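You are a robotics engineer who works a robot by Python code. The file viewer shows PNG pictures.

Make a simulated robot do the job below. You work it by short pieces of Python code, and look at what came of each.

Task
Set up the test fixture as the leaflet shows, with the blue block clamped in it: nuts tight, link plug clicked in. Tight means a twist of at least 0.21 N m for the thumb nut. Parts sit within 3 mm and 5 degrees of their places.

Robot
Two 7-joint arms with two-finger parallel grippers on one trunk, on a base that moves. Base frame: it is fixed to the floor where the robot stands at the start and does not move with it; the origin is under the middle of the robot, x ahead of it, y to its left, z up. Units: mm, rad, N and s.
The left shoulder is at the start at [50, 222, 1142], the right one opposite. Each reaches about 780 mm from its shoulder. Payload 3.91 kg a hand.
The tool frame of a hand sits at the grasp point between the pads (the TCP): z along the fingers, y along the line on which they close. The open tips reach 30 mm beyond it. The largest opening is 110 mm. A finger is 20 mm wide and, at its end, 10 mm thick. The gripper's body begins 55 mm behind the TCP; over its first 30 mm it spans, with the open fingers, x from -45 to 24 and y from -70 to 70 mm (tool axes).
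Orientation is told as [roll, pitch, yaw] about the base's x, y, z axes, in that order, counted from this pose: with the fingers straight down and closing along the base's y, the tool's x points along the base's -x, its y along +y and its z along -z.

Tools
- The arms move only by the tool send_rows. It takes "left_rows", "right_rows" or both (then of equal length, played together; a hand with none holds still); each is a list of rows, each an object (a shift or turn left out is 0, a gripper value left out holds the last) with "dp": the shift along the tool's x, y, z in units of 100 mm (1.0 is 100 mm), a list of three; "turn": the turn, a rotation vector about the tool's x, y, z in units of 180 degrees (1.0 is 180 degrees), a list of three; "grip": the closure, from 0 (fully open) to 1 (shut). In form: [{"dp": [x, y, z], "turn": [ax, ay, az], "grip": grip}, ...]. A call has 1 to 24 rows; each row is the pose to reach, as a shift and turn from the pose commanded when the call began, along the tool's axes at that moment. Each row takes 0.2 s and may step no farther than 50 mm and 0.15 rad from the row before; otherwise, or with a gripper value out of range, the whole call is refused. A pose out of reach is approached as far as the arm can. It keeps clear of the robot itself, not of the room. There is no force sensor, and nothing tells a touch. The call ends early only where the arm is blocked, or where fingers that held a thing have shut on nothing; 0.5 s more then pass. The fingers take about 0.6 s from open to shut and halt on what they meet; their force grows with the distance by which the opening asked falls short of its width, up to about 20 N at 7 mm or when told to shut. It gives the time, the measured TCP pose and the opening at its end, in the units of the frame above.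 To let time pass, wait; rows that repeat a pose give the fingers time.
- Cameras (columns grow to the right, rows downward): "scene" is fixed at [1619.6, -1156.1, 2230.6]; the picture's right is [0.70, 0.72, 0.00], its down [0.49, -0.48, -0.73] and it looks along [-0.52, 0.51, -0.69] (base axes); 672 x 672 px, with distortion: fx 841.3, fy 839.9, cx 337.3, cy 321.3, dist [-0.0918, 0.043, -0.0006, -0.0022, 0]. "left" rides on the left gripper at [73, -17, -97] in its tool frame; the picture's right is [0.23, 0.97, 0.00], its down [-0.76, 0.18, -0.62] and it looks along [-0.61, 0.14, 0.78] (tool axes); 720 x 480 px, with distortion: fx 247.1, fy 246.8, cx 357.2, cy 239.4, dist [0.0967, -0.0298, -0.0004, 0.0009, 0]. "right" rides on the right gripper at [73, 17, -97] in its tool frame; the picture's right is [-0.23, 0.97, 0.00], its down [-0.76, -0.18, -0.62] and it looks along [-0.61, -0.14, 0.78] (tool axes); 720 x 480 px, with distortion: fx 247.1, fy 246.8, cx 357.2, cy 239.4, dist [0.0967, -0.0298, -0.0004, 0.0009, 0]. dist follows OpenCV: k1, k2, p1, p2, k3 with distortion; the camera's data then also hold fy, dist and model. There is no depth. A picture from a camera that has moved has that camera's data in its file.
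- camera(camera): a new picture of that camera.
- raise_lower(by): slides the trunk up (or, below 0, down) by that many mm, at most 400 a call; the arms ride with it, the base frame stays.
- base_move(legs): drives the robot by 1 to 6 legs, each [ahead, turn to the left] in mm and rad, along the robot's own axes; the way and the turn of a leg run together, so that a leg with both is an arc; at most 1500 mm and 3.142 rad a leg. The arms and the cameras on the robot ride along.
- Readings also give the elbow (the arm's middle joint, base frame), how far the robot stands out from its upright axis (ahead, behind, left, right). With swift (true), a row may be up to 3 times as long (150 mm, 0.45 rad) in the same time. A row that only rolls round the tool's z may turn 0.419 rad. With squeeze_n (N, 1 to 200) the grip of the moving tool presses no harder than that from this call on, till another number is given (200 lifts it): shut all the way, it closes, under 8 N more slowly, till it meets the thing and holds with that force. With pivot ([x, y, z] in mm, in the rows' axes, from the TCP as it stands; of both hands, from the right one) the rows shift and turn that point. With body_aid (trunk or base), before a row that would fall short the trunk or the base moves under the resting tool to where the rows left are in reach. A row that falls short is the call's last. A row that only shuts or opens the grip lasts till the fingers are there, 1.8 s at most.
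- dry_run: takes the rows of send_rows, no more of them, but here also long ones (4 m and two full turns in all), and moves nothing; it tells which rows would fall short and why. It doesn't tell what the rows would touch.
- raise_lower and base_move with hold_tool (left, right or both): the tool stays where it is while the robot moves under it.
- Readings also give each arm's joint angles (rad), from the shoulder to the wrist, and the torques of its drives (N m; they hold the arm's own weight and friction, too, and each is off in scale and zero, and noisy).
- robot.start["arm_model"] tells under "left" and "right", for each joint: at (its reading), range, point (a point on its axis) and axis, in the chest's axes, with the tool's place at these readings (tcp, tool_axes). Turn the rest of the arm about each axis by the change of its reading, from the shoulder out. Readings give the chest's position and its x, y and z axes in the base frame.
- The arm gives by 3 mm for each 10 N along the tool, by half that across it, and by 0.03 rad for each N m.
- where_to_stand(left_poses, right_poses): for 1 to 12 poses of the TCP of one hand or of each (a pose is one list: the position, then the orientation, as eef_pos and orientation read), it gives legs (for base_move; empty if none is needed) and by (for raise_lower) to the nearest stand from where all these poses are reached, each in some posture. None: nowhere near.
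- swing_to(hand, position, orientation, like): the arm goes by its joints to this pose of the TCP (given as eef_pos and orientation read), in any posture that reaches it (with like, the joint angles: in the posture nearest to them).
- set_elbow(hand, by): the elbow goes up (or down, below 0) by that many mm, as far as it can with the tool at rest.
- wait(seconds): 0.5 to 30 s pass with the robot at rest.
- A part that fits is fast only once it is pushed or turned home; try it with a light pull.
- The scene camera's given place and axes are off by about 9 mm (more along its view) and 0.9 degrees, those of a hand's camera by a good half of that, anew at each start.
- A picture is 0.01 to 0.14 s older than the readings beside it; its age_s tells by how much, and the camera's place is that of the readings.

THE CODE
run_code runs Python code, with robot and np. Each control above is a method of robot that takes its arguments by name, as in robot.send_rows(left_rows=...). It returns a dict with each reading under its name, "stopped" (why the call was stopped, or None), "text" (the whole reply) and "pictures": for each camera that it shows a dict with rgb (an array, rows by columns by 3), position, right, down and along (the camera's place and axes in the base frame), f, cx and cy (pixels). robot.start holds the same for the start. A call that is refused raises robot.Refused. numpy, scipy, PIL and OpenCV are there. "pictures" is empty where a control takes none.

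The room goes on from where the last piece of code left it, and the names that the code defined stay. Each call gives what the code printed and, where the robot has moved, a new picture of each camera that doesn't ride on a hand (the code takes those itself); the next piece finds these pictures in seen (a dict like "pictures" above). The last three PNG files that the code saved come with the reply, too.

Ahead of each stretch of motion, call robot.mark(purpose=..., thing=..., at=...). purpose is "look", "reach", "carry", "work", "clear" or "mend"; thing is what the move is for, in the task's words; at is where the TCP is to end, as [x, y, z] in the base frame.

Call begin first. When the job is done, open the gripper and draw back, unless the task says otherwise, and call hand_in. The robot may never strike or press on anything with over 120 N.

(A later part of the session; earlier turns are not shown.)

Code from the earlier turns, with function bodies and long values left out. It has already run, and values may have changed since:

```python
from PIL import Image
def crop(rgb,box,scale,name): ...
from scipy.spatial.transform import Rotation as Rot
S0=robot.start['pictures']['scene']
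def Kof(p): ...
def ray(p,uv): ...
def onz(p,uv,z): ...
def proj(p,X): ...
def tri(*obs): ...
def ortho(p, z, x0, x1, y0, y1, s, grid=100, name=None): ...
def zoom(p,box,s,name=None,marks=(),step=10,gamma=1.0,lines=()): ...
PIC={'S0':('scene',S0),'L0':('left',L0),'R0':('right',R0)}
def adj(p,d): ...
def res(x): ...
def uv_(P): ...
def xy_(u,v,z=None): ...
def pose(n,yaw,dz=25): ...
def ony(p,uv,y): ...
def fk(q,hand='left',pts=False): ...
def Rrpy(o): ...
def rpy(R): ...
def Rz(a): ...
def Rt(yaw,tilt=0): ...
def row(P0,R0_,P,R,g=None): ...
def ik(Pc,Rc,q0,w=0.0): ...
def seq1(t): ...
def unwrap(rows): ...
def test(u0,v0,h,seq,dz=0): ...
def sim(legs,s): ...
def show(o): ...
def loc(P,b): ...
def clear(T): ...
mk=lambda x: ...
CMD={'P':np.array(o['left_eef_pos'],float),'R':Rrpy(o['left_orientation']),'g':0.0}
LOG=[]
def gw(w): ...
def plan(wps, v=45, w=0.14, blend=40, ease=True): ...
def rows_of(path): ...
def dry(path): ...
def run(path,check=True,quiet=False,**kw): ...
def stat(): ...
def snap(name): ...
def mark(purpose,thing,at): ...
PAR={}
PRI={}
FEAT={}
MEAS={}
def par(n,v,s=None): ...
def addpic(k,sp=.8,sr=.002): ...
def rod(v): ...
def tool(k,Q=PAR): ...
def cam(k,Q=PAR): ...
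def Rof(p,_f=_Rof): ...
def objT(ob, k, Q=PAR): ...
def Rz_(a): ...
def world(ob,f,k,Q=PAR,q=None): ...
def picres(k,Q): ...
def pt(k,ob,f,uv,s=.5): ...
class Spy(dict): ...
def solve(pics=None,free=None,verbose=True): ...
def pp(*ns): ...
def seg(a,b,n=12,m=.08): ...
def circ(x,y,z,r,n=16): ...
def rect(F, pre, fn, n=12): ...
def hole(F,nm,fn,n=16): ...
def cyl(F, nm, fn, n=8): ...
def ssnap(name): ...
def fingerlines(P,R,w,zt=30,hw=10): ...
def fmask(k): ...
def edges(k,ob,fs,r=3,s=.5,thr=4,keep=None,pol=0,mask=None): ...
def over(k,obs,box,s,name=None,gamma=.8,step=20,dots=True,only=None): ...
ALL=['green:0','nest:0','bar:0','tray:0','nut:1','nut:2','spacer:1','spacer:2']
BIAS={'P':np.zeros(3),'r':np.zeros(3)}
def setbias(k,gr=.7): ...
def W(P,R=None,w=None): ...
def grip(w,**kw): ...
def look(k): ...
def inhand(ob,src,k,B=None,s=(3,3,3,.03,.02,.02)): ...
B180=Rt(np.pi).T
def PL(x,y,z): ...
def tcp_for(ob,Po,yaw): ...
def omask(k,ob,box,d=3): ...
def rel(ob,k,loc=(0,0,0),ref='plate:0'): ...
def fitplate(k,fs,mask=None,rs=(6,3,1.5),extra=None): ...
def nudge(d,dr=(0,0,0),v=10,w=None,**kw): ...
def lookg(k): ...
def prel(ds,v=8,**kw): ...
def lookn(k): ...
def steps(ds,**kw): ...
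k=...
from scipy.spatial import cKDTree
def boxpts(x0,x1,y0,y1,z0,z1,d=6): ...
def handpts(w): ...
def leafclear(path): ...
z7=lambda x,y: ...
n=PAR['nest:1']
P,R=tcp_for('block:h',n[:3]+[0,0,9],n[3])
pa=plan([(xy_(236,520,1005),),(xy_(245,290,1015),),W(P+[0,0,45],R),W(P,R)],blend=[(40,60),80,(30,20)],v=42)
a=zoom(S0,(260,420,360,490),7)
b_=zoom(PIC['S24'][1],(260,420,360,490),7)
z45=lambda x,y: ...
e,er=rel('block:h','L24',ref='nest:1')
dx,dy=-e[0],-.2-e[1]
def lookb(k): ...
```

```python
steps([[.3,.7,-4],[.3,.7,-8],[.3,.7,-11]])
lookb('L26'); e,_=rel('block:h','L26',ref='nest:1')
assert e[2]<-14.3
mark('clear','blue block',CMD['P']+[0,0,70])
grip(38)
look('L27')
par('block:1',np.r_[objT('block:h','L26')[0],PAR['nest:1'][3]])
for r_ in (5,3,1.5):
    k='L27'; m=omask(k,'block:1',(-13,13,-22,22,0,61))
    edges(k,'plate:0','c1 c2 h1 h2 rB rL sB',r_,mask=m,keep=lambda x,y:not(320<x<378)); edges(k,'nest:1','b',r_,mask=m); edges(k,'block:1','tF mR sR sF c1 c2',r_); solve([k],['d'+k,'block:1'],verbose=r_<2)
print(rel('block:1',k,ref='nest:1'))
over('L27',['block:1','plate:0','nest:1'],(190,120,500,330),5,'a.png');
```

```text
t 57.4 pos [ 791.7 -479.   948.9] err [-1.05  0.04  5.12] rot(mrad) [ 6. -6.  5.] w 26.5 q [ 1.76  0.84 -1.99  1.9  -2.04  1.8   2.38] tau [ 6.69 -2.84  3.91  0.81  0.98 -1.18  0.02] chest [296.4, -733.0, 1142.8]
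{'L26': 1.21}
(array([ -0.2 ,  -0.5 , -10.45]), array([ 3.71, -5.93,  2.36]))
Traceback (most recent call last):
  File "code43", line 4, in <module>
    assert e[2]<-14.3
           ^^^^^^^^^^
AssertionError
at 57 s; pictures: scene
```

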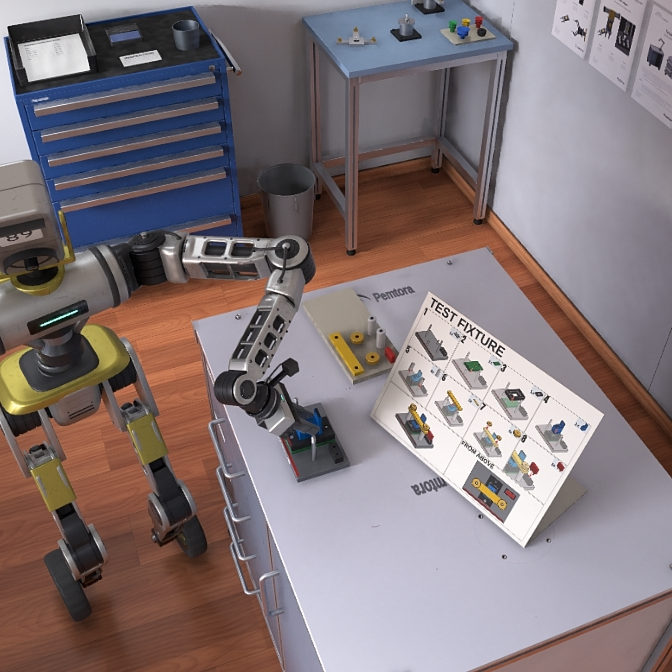

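```python
def jac(o):
    q=np.array(o['left_joint angles']); Rc=np.array(o['chest axes']).T; p,R=fk(q); J=np.zeros((6,7))
    for i in range(7):
        q2=q.copy(); q2[i]+=1e-5; p2,R2=fk(q2); J[:3,i]=Rc@(p2-p)/1e-5/1000; J[3:,i]=Rc@Rot.from_matrix(R2@R.T).as_rotvec()/1e-5
    return J
def wrench(o,o0):
    d=np.array(o['left_joint torques'])-o0['left_joint torques']; w=1/np.array([.4,.4,.3,.3,.1,.1,.06]); J=jac(o)
    return -np.linalg.lstsq(J.T*w[:,None],d*w,rcond=None)[0]
print(wrench(LOG[-1][1],LOG[-2][1]))
ssnap('S26'); ssn=cam('S26')
Pb,Rb=objT('block:h','L26'); par('block:t',np.r_[Pb,PAR['nest:1'][3]])
a=zoom(ssn,(275,395,350,465),10,gamma=.7); b_=over('S26',['block:t','nest:1'],(275,395,350,465),10,gamma=.7)
Image.fromarray(np.hstack([a,b_])).save('b.png')
over('L26',['block:h','plate:0','nest:1'],(190,120,500,330),5,'a.png');
zoom(cam('L20'),(300,170,440,260),10,'c.png',gamma=.5);
```

```text
[-1.11  4.69 14.93 -0.24  0.14 -0.17]
at 57 s; pictures: b.png, a.png, c.png
```

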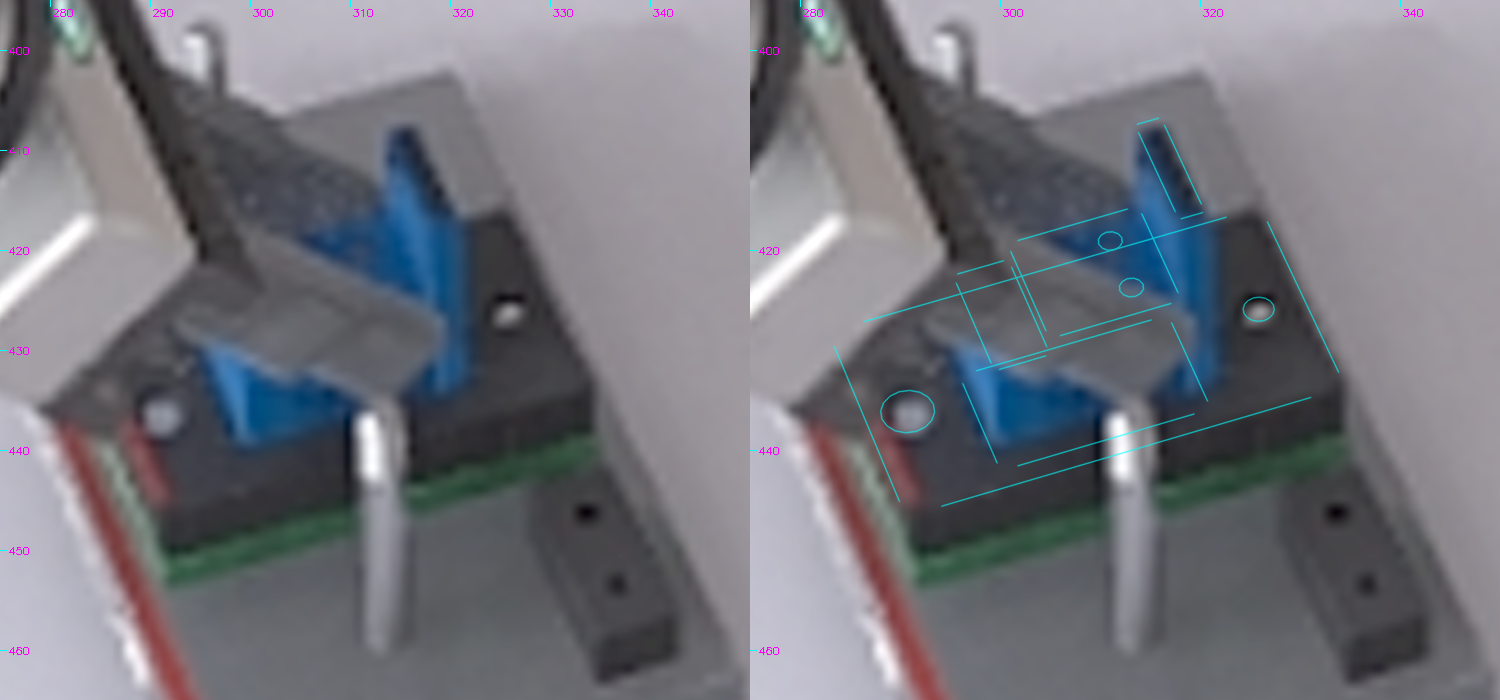

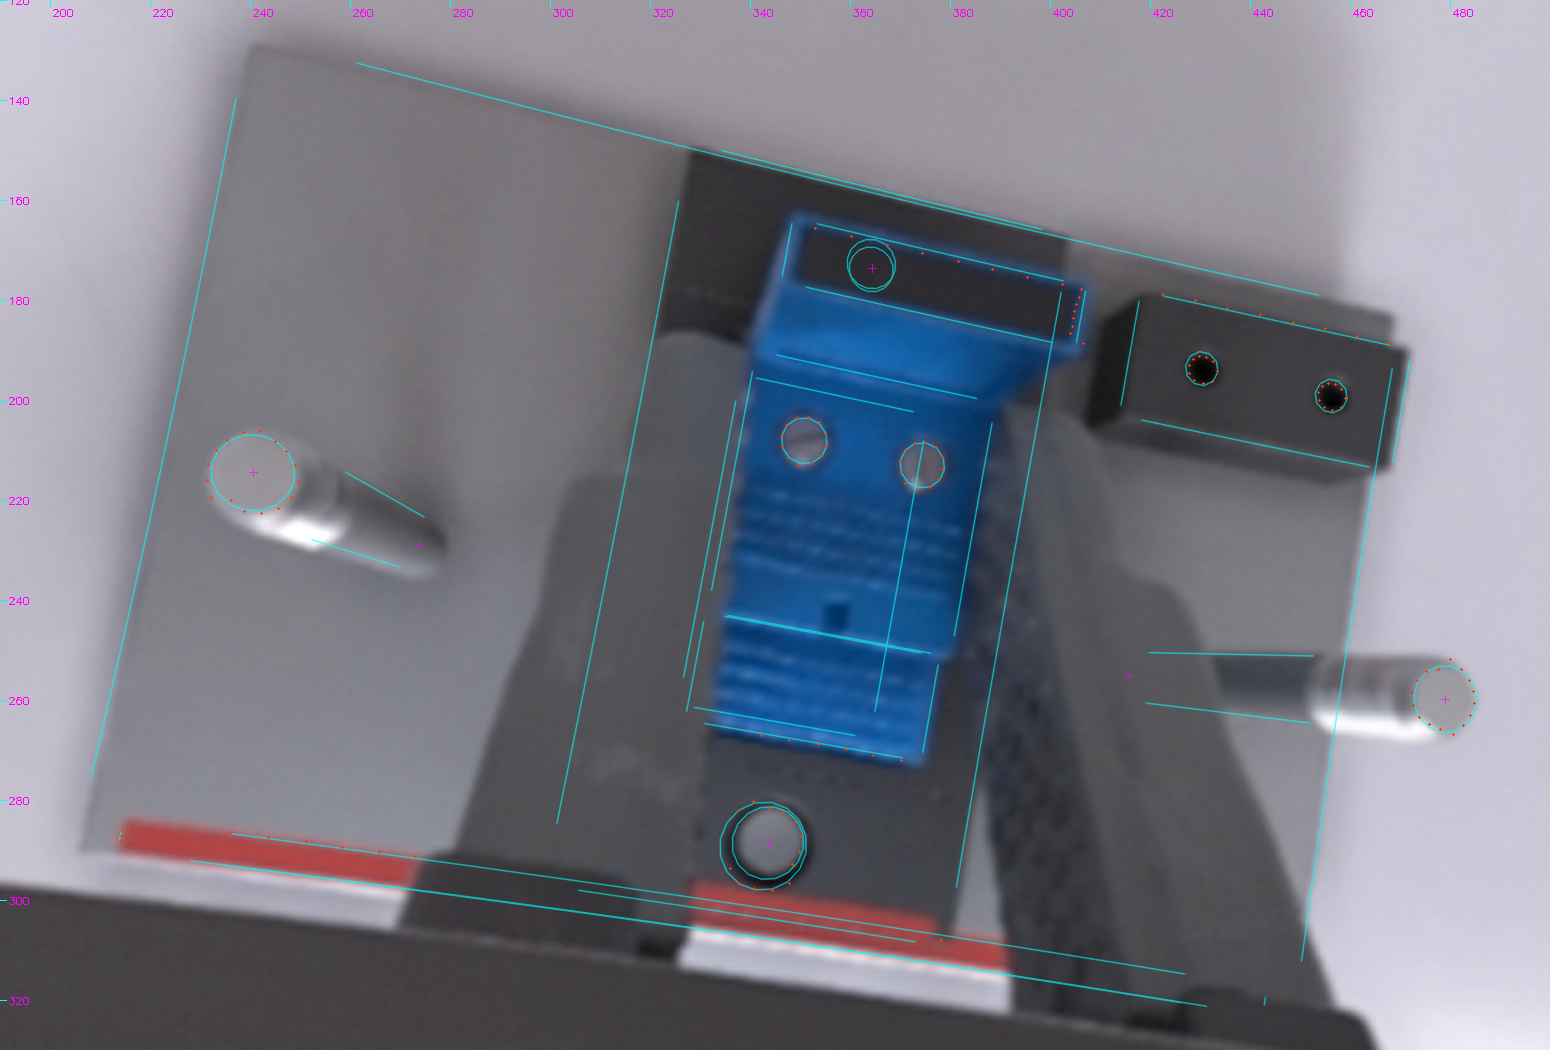

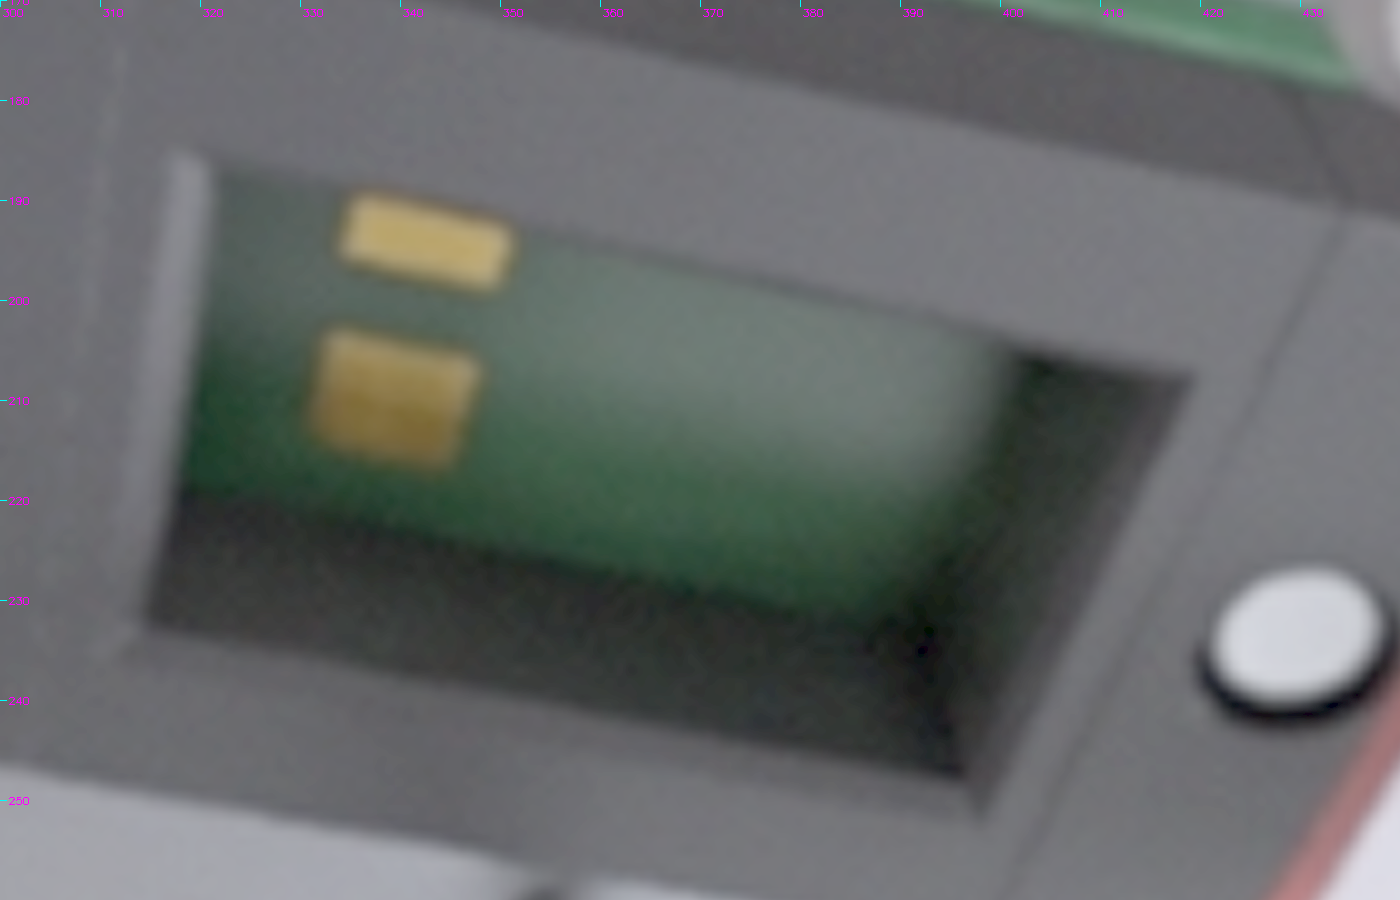

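```python
ALIAS={'S24':'L24','S26':'L26','S9':'L9','S4':'L4'}
def tool(k,Q=PAR):
    k=ALIAS.get(k,k); P,R=PIC[k][1]['T0']; d=Q['d'+k]; return P+d[:3],rod(d[3:])@R
ims=[]
for k in ('S24','S26'):
    ims.append(np.hstack([zoom(cam(k),(283,395,338,450),14,gamma=.7),over(k,['block:h','nest:1'],(283,395,338,450),14,gamma=.7)]))
Image.fromarray(np.vstack(ims)).save('a.png')
pp('spacer:1','spacer:2','tray:0','bar:0','nut:1','nut:2','green:0','nest:0','plate:0','pt:scr1')
q=cam('S0')
for uv,X in (((297.7,481.7),PL(85,-55,0)),((349.3,465.9),PL(85,55,0))):
    print([ (h,proj(q,X-[0,0,h])-uv) for h in (10,12,14)])
```

```text
spacer:1 [ 665.3366 -160.8669  931.6331   -0.    ] +- [0.349 0.427 1.335 0.   ]
spacer:2 [ 707.312  -172.7513  928.3047    0.    ] +- [0.441 1.319 2.156 0.   ]
tray:0 [ 629.4835 -188.9326  884.8162   -0.3208] +- [0.37  0.373 1.091 0.002]
bar:0 [ 676.5116 -251.7563  894.4708   -0.3194] +- [0.322 0.346 1.035 0.002]
nut:1 [ 661.4927 -203.5993  899.9563   -0.    ] +- [0.33  0.342 1.05  0.   ]
nut:2 [ 730.2626 -222.5558  898.4497    0.    ] +- [0.344 0.466 1.209 0.   ]
green:0 [ 534.5145 -156.2314  891.9749   -0.3111] +- [0.405 0.369 1.05  0.002]
nest:0 [ 596.2238 -177.6852  900.0181   -0.3202] +- [0.351 0.343 1.034 0.002]
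plate:0 [ 796.0426 -468.3491  885.5407   -0.3991] +- [0.348 0.368 1.059 0.001]
pt:scr1 [ 401.873  -338.2333  873.9715    0.    ] +- [0.828 0.744 1.334 0.   ]
[(10, array([-0.37, -0.02])), (12, array([-0.33,  0.59])), (14, array([-0.29,  1.19]))]
[(10, array([ 0.7 , -0.59])), (12, array([0.7 , 0.02])), (14, array([0.69, 0.63]))]
at 57 s; pictures: a.png
```

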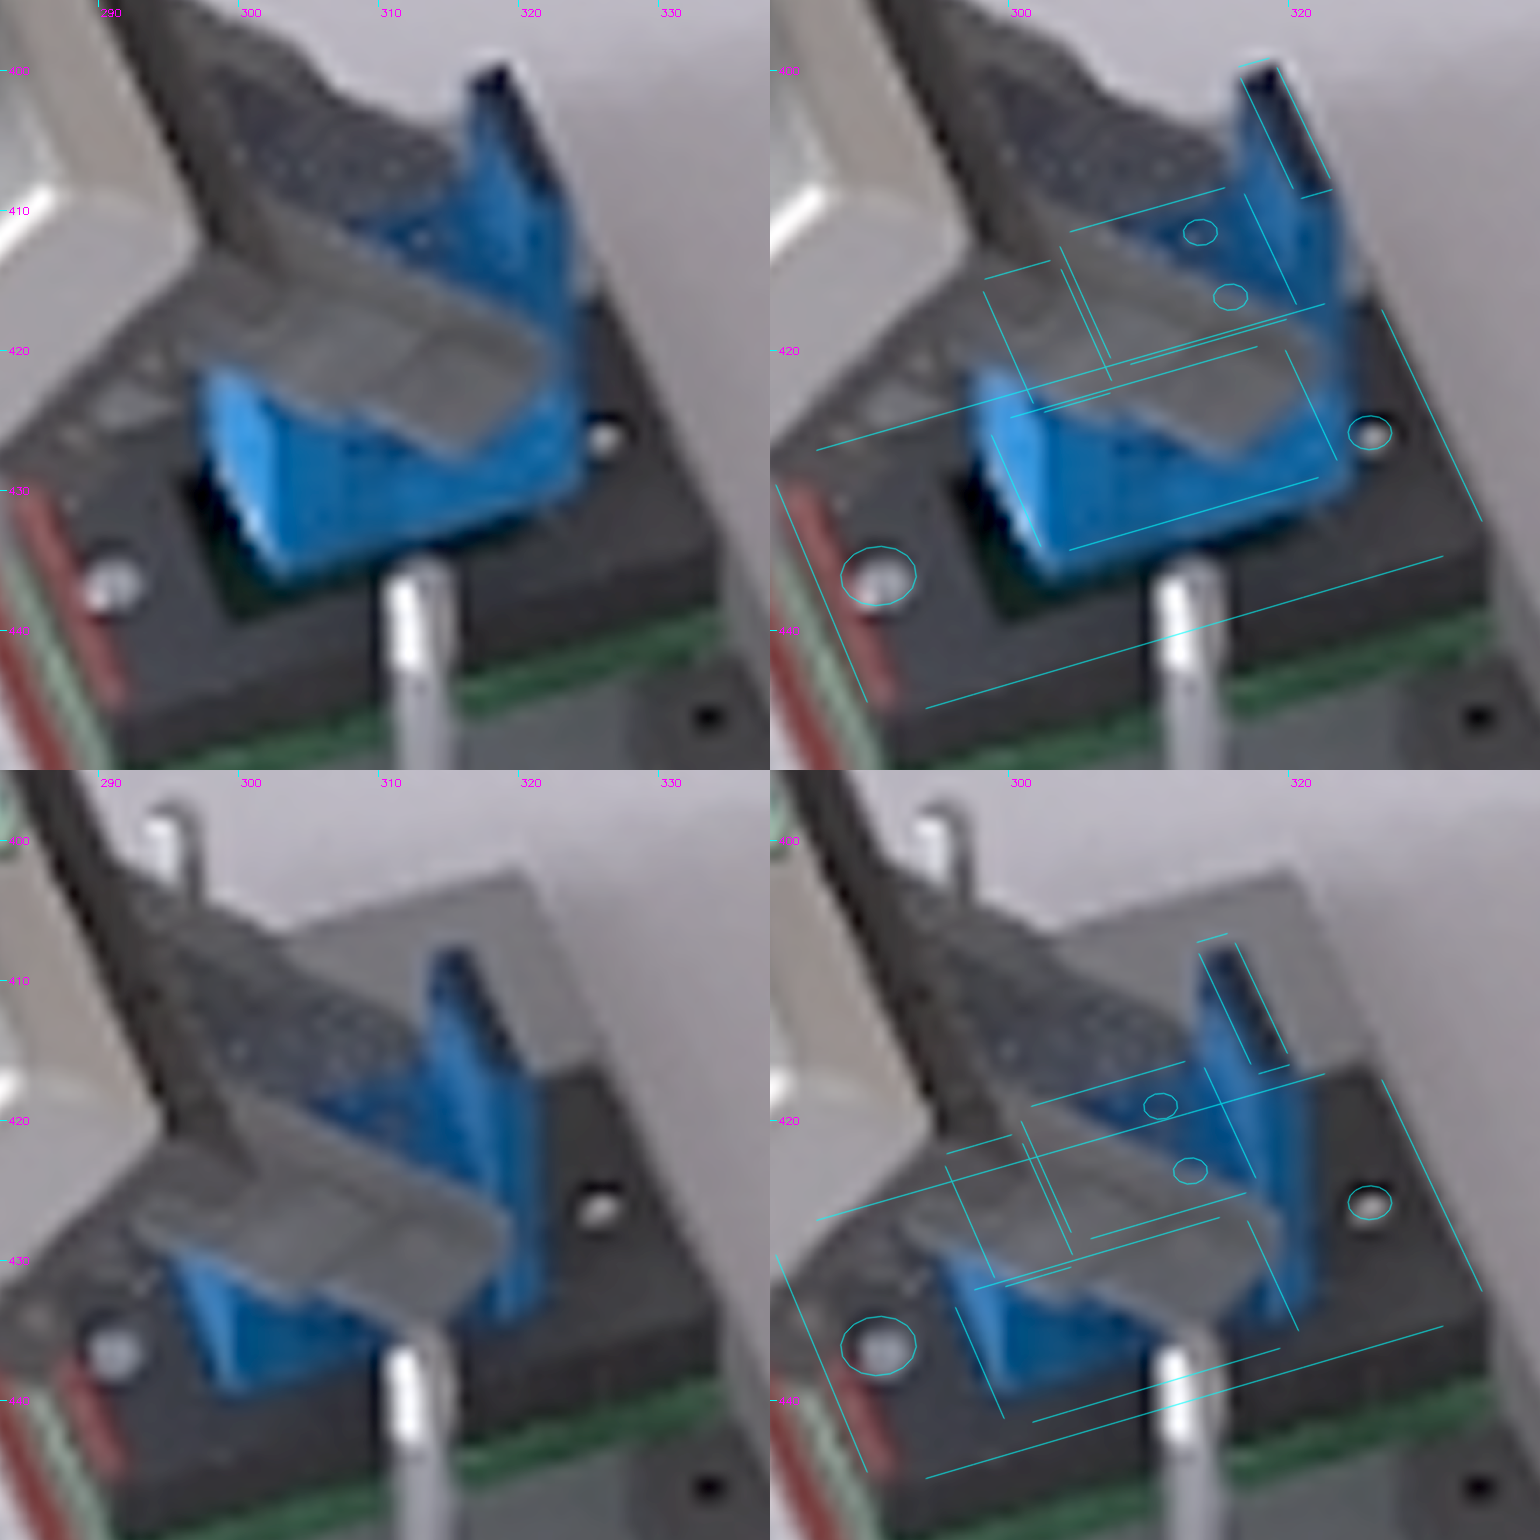

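```python
par('block:1',np.r_[Pb,PAR['nest:1'][3]]); MEAS['L25']={}; MEAS['L26']={}
PRI['fing:h']=(PAR['fing:h'].copy()*[0,0,1,0],np.array([.1,.1,.1,.0005])); TIP=28.5; ZTRAY=884.1
mark('clear','blue block',CMD['P']+[0,0,70])
run([(CMD['P']+[0,0,4.5],CMD['R'],1.),(CMD['P']+[0,0,4.5],CMD['R'],gw(38))])
look('L27')
for r_ in (5,3,1.5):
    k='L27'; m=omask(k,'block:1',(-13,13,-22,22,0,61))
    edges(k,'plate:0','c1 c2 h1 h2 rB rL sB',r_,mask=m,keep=lambda x,y:not(320<x<378)); edges(k,'nest:1','b',r_,mask=m); edges(k,'block:1','tF mR sR sF c1 c2',r_); solve([k],['d'+k,'block:1'],verbose=r_<2)
print(rel('block:1',k,ref='nest:1'))
over('L27',['block:1','plate:0','nest:1'],(190,120,500,330),4,'a.png');
def obstacles(extra=()):
    Pp,Rp=objT('plate:0',None); X=[boxpts(s*52-4,s*52+4,-12.5,-4.5,0,73,2) for s in (-1,1)]+[boxpts(-25,25,-47,46,0,24,3),boxpts(-13,13,-23,22,24,48,2),boxpts(-13,13,16,22,48,74,2),boxpts(38,78,25,44,0,16,3)]+[boxpts(*e,2) for e in extra]
    return cKDTree(np.vstack(X)@Rp.T+Pp)
def clr(path,T): return [int(T.query(handpts(110*(1-g))@R.T+P)[0].min()) for P,R,g in path]
s=PAR['spacer:1']; TT=PAR['tray:0'][3]
for yaw in (TT+np.pi,TT-np.pi/2):
    G=s[:3]+[0,0,8]; R=Rt(yaw)
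    pa=plan([(CMD['P']+[0,0,60],),(G+[0,0,75],R,42),(G,)],blend=[(20,60),(60,30)])
    print(clr(pa,obstacles()),leafclear(pa),dry(pa))
    for sx in (-1,1): print(clr([(PL(sx*52,-8.5,48+8),Rt(yaw+PAR['plate:0'][3]-TT),gw(30))],obstacles()))
```

```text
t 58.1 pos [ 790.8 -480.4  950. ] err [-1.95 -1.36  1.72] rot(mrad) [2. 0. 2.] w 37.6 q [ 1.76  0.84 -1.98  1.9  -2.03  1.8   2.38] tau [12.71 -1.    6.58  0.18 -0.16  0.47 -0.07] chest [297.2, -733.0, 1142.7]
{'L27': 0.77}
(array([-0.35, -1.1 , -9.25]), array([0. , 0. , 4.3]))
[5, 20, 21, 22, 34, 57, 80, 95, 117, 144, 169, 193, 214, 229, 243, 234, 231] [147, 153, 143, 130, 116, 105, 98, 94, 77, 65, 58, 58, 60, 59, 69, 68, 68] every row is in reach
[11]
[11]
[5, 20, 26, 54, 91, 123, 159, 199, 240, 257, 242, 236] [147, 153, 131, 104, 85, 80, 77, 75, 89, 101, 100, 100] every row is in reach
[7]
[7]
at 58 s; pictures: scene, a.png
```

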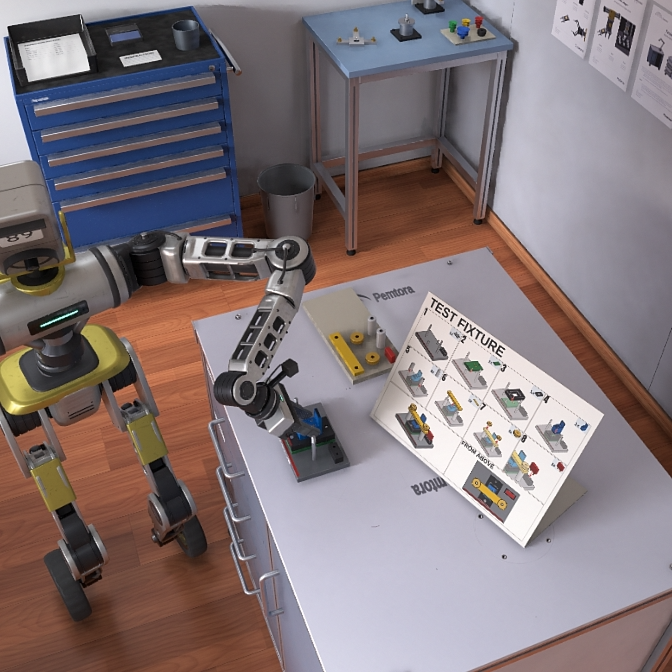

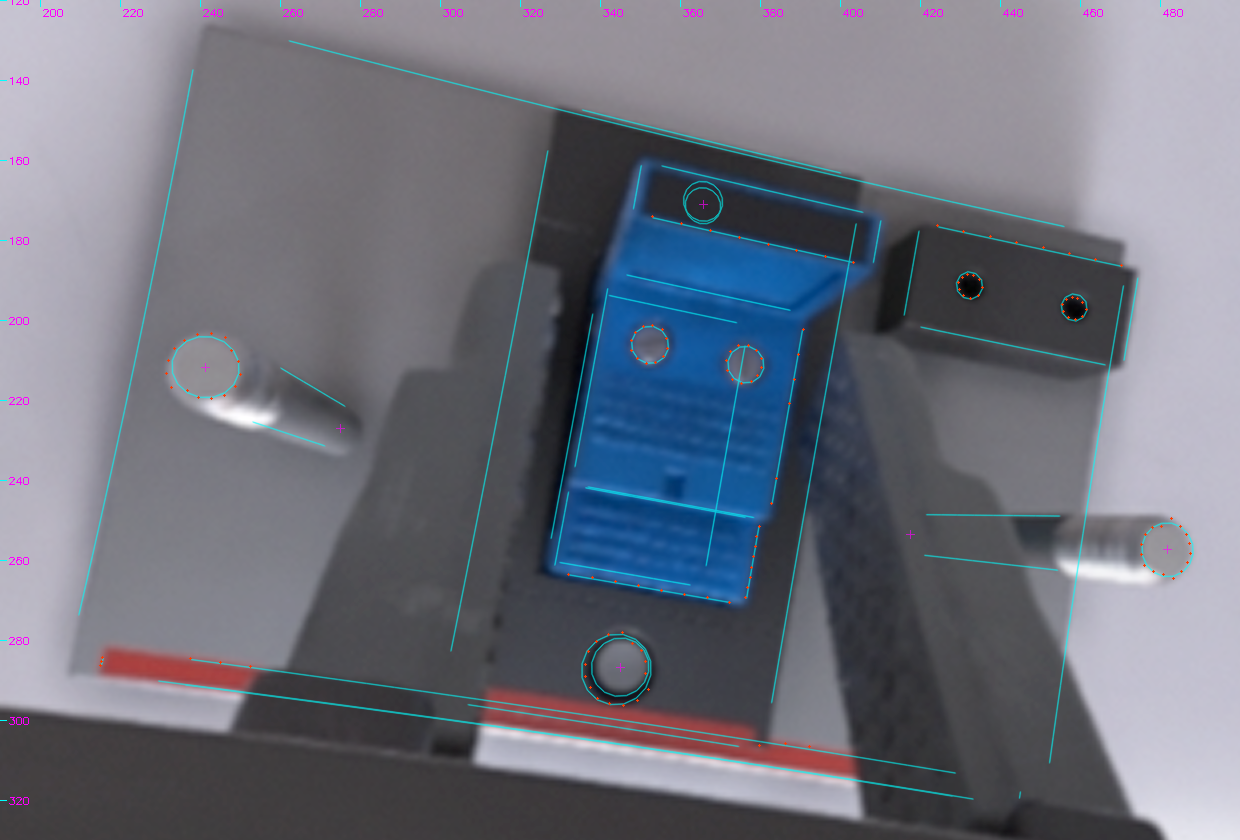

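```python
G=s[:3]+[0,0,8]; R=Rt(TT+np.pi); BIAS['P']=np.array([0.,0,-.8]); BIAS['r']=np.array([-.002,.001,.002])
mark('reach','first spacer',G)
def soft(pa):
    # split the last row so that the arm comes in gently
    (P0_,R0_,g0),(P1,R1,g1)=pa[-2],pa[-1]; return pa[:-1]+[(P0_+(P1-P0_)*.8,R1,g1),pa[-1]]
run(soft(plan([(CMD['P']+[0,0,60],),W(G+[0,0,75],R,42),W(G+[0,0,27],R)],blend=[(20,60),(60,24)])))
look('L28')
def fittray(k,items,rs=(8,4,1.5)):
    for r_ in rs:
        for ob,fs in items: edges(k,ob,fs,r_)
        solve([k],['d'+k],verbose=r_==rs[-1])
fittray('L28',[('bar:0','1 2 L F'),('spacer:1','h'),('nut:1','h'),('tray:0','L')])
setbias('L28',.3)
over('L28',ALL[2:],(120,0,600,300),3,'a.png');
```

```text
t 61.8 pos [ 662.2 -160.4  968.4] err [-3.14  0.47  0.97] rot(mrad) [-1.  2.  2.] w 40.3 q [ 2.17  1.82 -1.94  1.49 -1.73  1.77 -0.48] tau [ 3.38 -8.03  7.01  1.5   0.16 -0.04 -0.04] chest [297.3, -732.9, 1142.9]
{'L28': 0.9}
bias [-2.31  0.09  1.07] [-1.52  1.67  3.44]
at 62 s; pictures: scene, a.png
```

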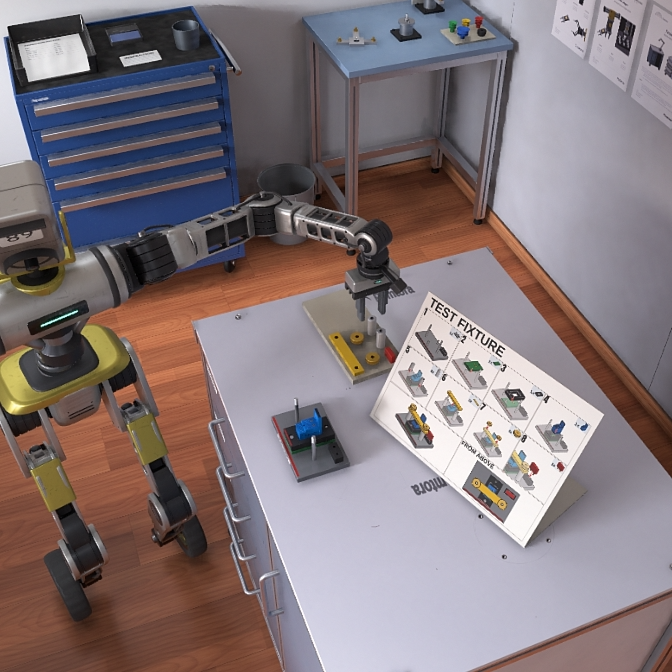

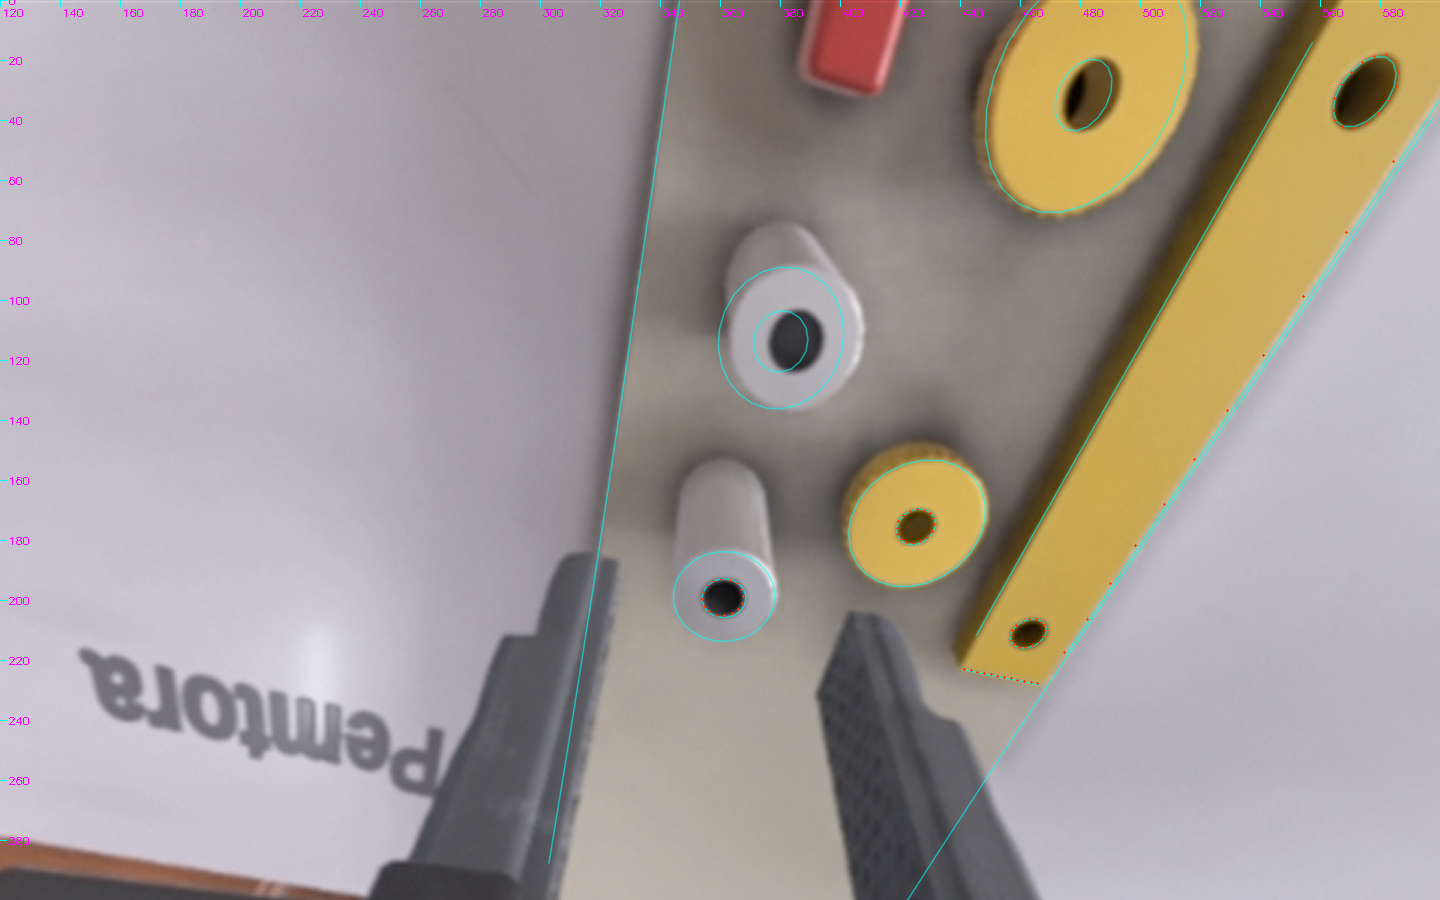

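```python
MEAS['L28'].pop(('bar:0','F'),None); MEAS['L27']={}
par('sph',[48,10],[1,.5]); F=FEAT['spacer']; cyl(F,'s',lambda Q:(0,0,-Q['sph'][0]+2,-3,Q['sph'][1])); F['bot']=lambda Q:circ(0,0,-Q['sph'][0],Q['sph'][1],24)
pt('L28','spacer:2','.h',(120+796/3,341/3)); pt('L28','nut:2','.h',(120+1092/3,94/3),1); solve(verbose=False)
def near(k,ob,f):
    c=proj(cam(k),world(ob,f,k)).mean(0); return lambda x,y:y<c[1]-3
def far(k,ob,f):
    c=proj(cam(k),world(ob,f,k)).mean(0); return lambda x,y:y>c[1]+3
for ob in ('spacer:1','spacer:2'):
    edges('L28',ob,'h |sa |sb',2,thr=2.5); edges('L28',ob,'o',2,keep=far('L28',ob,'o'),thr=2.5); edges('L28',ob,'bot',2,keep=near('L28',ob,'bot'),thr=2.5)
edges('L28','nut:2','h',2)
solve(); pp('spacer:1','spacer:2','nut:1','nut:2','sph','spc','plate:0','bar:0')
s=PAR['spacer:1']; G=s[:3]+[0,0,8]; setbias('L28',0); BIAS['P']*=.7
pa=soft(plan([W(G,None,32)],v=14)); pa.append((pa[-1][0],pa[-1][1],1.0)); run(pa)
look('L29')
fittray('L29',[('bar:0','1 2 L'),('spacer:2','h'),('nut:1','h'),('nut:2','h')])
def holdround(ob,src,k,B=B180):
    inhand(ob,src,k,B,s=(1.5,.3,.3,1e-4,.003,.01)); PAR[ob][1]=0; PRI[ob][0][1]=0
def fitspacer(k,ob,r_):
    edges(k,ob,'h',r_); edges(k,ob,'o',r_,keep=far(k,ob,'o'),thr=2.5); edges(k,ob,'bot',r_,keep=near(k,ob,'bot'),thr=2.5); edges(k,ob,'|sa |sb',r_,thr=2.5)
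print(tool('L29')[0]-s[:3]); holdround('spacer:h1','spacer:1','L29')
for r_ in (3,1.5): fitspacer('L29','spacer:h1',r_); solve(['L29'],['spacer:h1'])
pp('spacer:h1')
over('L29',['spacer:h1','spacer:2','nut:1','bar:0'],(250,60,520,280),5,'a.png');
```

```text
{'S0': 0.38, 'L0': 0.67, 'R0': 0.71, 'L2': 0.33, 'L3': 0.52, 'L4': 0.49, 'L6': 0.61, 'L7': 0.67, 'L8': 0.64, 'L9': 0.76, 'L13': 0.68, 'L14': 0.4, 'L15': 0.4, 'L16': 0.77, 'L20': 0.48, 'L21': 0.44, 'L22': 0.38, 'L23': 0.41, 'L24': 0.78, 'L28': 0.5}
spacer:1 [ 665.3148 -160.6775  931.3507    0.    ] +- [0.336 0.329 0.53  0.   ]
spacer:2 [ 707.7973 -174.8301  931.0283    0.    ] +- [0.332 0.333 0.521 0.   ]
nut:1 [ 661.4541 -203.5088  899.6522    0.    ] +- [0.321 0.307 0.514 0.   ]
nut:2 [ 730.2959 -223.2446  899.7986    0.    ] +- [0.327 0.338 0.525 0.   ]
sph [45.49  9.99] +- [0.446 0.056]
spc [9.68 4.19] +- [0.049 0.024]
plate:0 [ 796.0551 -468.3214  885.5542   -0.3988] +- [0.344 0.351 0.548 0.001]
bar:0 [ 676.4756 -251.8097  894.3673   -0.3216] +- [0.313 0.313 0.495 0.002]
bias [-2.3   0.24  1.11] [-1.52  1.67  3.44]
t 63.4 pos [ 666.2 -161.5  939.4] err [-0.73 -0.66  0.83] rot(mrad) [-0.  4.  2.] w 19.0 q [ 2.12  1.82 -2.01  1.48 -1.71  1.66 -0.47] tau [ 4.02 -7.62  6.84  1.31  0.28  0.11 -0.06] chest [297.4, -733.0, 1143.0]
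{'L29': 0.47}
[ 0.65 -1.2   6.98]
{'L29': 0.53}
{'L29': 0.53}
spacer:h1 [-0.9377 -0.1424 -7.1162  0.      0.0014 -0.0022] +- [0.227 0.101 0.27  0.    0.002 0.004]
at 63 s; pictures: scene, a.png
```

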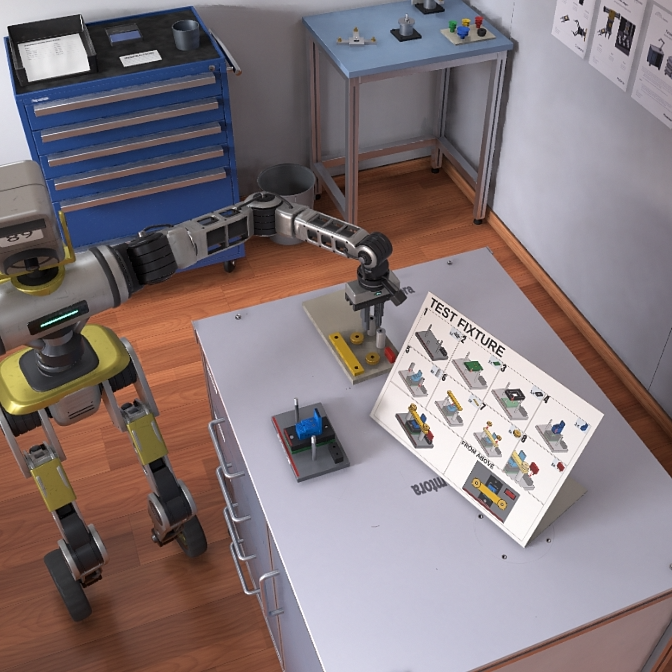

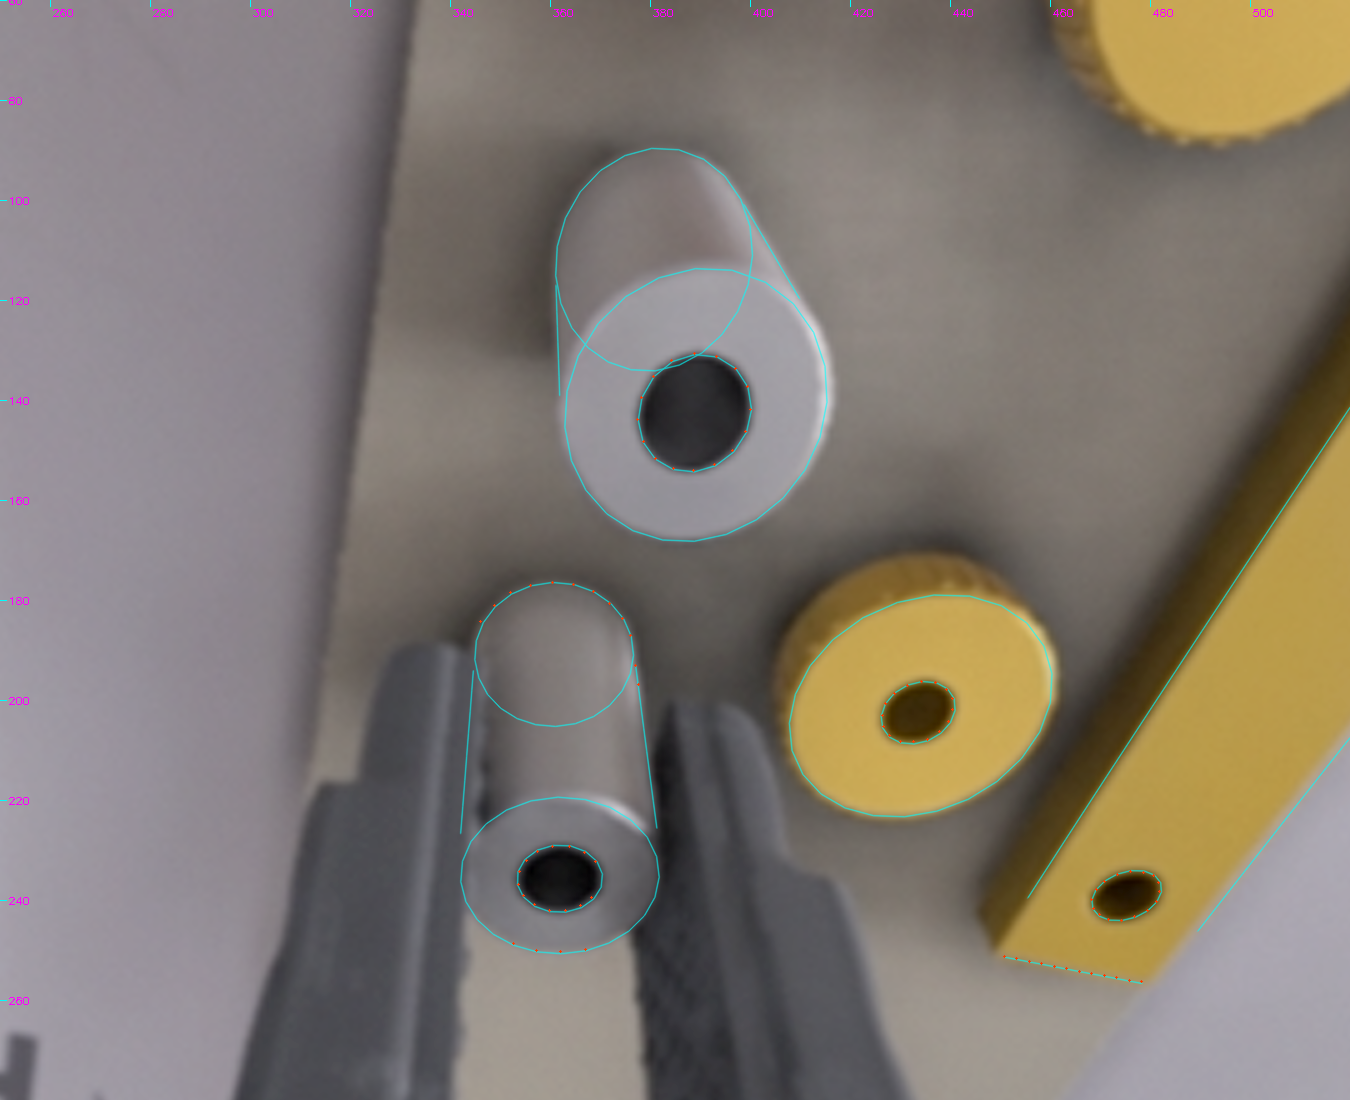

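```python
SH=47.3
def stud(i,z): return PL((-1,1)[i-1]*PAR['pitch'][1]/2,PAR['pl'][3],z)
def studerr(ob,k,i,h): e,er=rel(ob,k,(0,0,-h)); return e-[(-1,1)[i-1]*PAR['pitch'][1]/2,PAR['pl'][3],0],er
BIAS['P']=np.array([-.3,.3,0]); BIAS['r']=np.array([0,0,.003]); py=PAR['plate:0'][3]
P,R=tcp_for('spacer:h1',stud(1,PAR['pl'][5]+SH+5),py)
mark('carry','first spacer',P-[0,0,77])
pa=soft(plan([(CMD['P']+[0,0,85],),W(P+[0,0,22],R),W(P,R)],blend=[(35,70),(50,12)],v=42)); print(leafclear(pa)); run(pa)
look('L30'); ssnap('S30'); ALIAS['S30']='L30'
over('L30',['spacer:h1','plate:0','nest:1','block:1'],(250,0,500,270),5,'a.png');
```

```text
[67, 67, 56, 51, 68, 89, 98, 119, 147, 164, 160, 158]
t 66.2 pos [ 744.8 -458.9 1016.9] err [-1.39 -2.38 -0.71] rot(mrad) [4. 1. 0.] w 19.0 q [ 2.08  1.23 -1.96  1.89 -1.38  1.61  0.39] tau [ 9.   -4.04  6.74 -0.64  0.17  0.03 -0.12] chest [297.4, -733.0, 1142.3]
at 66 s; pictures: scene, a.png
```

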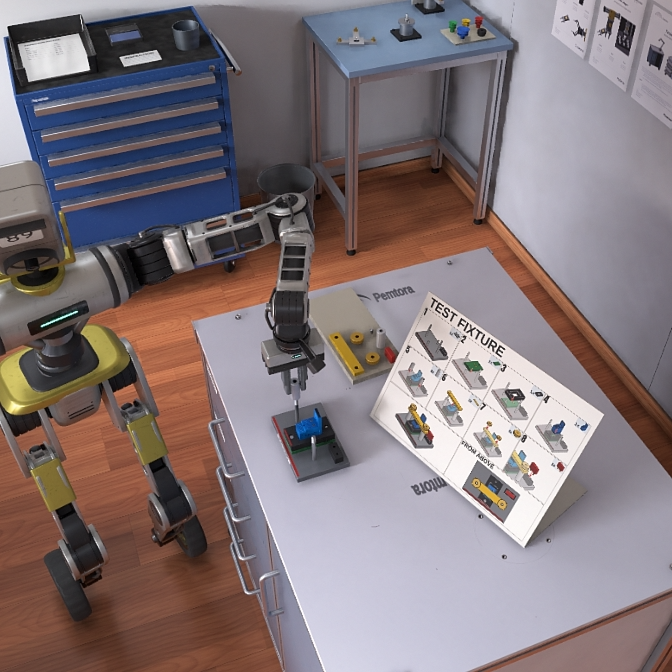

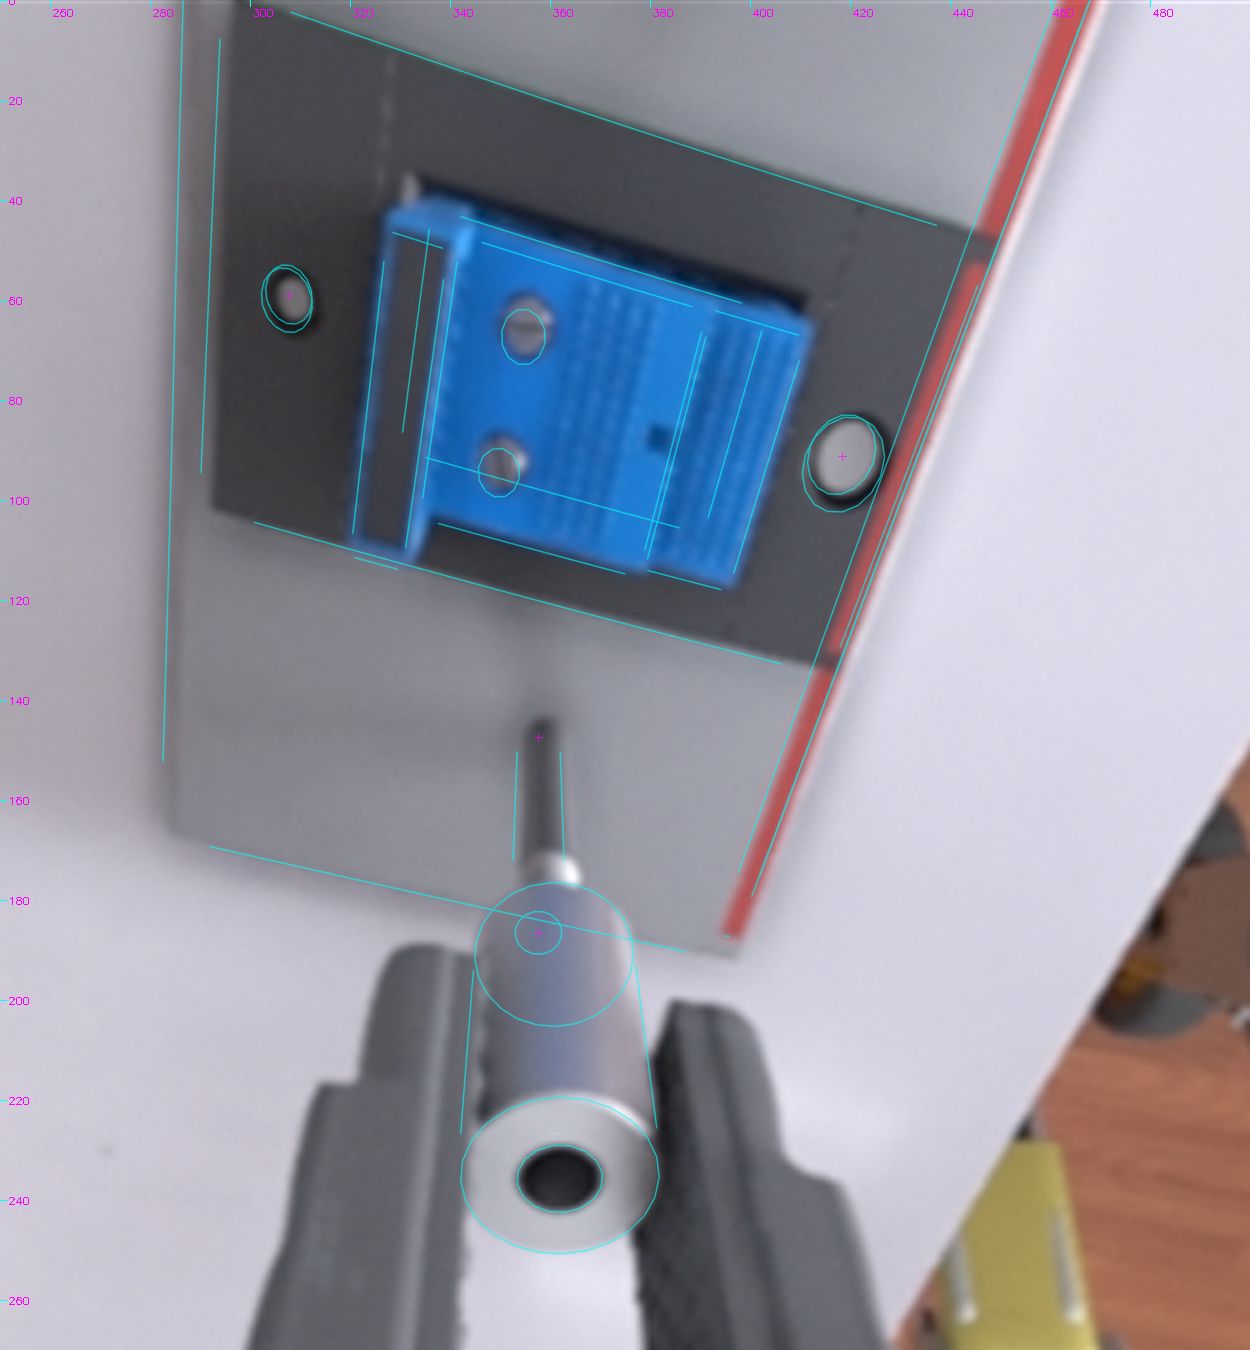

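```python
par('nest:2',PAR['nest:1'])
def nmask(k): return omask(k,'nest:2',(-25,25,-46,46,-24,0))
def bmask(k): return omask(k,'block:1',(-13,13,-22,22,5,37))|omask(k,'block:1',(-13,13,16,22,5,62))
def fit1(k,held,r_):
    m=held(k); edges(k,'plate:0','rB rL L |t1a |t1b',r_,mask=m|nmask(k)); edges(k,'plate:0','cb cs',min(r_,3),mask=m|bmask(k),s=1); edges(k,'nest:2','L R',r_,mask=m|bmask(k)); edges(k,'block:1','sF mL sL tF tB',r_,mask=m,s=.8)
hs1=lambda k:omask(k,'spacer:h1',(-10,10,-10,10,-47,0),1)
for r_ in (4,2,1.5):
    fit1('L30',hs1,r_); solve(['L30'],['dL30','block:1'],verbose=False)
solve(); pp('dL30','pl','pitch'); print(rel('block:1','L30'),rel('nest:2','L30')); print(studerr('spacer:h1','L30',1,SH))
over('L30',['spacer:h1','plate:0','nest:2','block:1'],(250,0,500,270),4,'a.png');
a=zoom(cam('S30'),(275,370,320,425),14); b_=over('S30',['spacer:h1','plate:0'],(275,370,320,425),14)
Image.fromarray(np.hstack([a,b_])).save('b.png')
```

```text
{'S0': 0.41, 'L0': 0.75, 'R0': 0.69, 'L2': 0.3, 'L3': 0.52, 'L4': 0.5, 'L6': 0.61, 'L7': 0.68, 'L8': 0.68, 'L9': 0.77, 'L13': 0.69, 'L14': 0.41, 'L15': 0.37, 'L16': 0.79, 'L20': 0.5, 'L21': 0.48, 'L22': 0.4, 'L23': 0.41, 'L24': 0.79, 'L28': 0.45, 'L29': 0.48, 'L30': 0.62}
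dL30 [-0.1432  0.6525 -1.5287 -0.0011 -0.0007 -0.0011] +- [0.35  0.33  0.427 0.002 0.002 0.001]
pl [170.21 108.77 -38.24  -8.49  21.94  72.71] +- [0.379 0.335 0.195 0.18  0.378 0.266]
pitch [ 74.27 103.74] +- [0.145 0.181]
(array([-0.01, -1.35, 16.47]), array([ 0.  ,  0.  , -6.57])) (array([-0.37, 13.61, 22.84]), array([0.  , 0.  , 0.83]))
(array([-0.52, -1.5 , 74.6 ]), array([ 1.82,  0.49, -3.75]))
at 66 s; pictures: a.png, b.png
```

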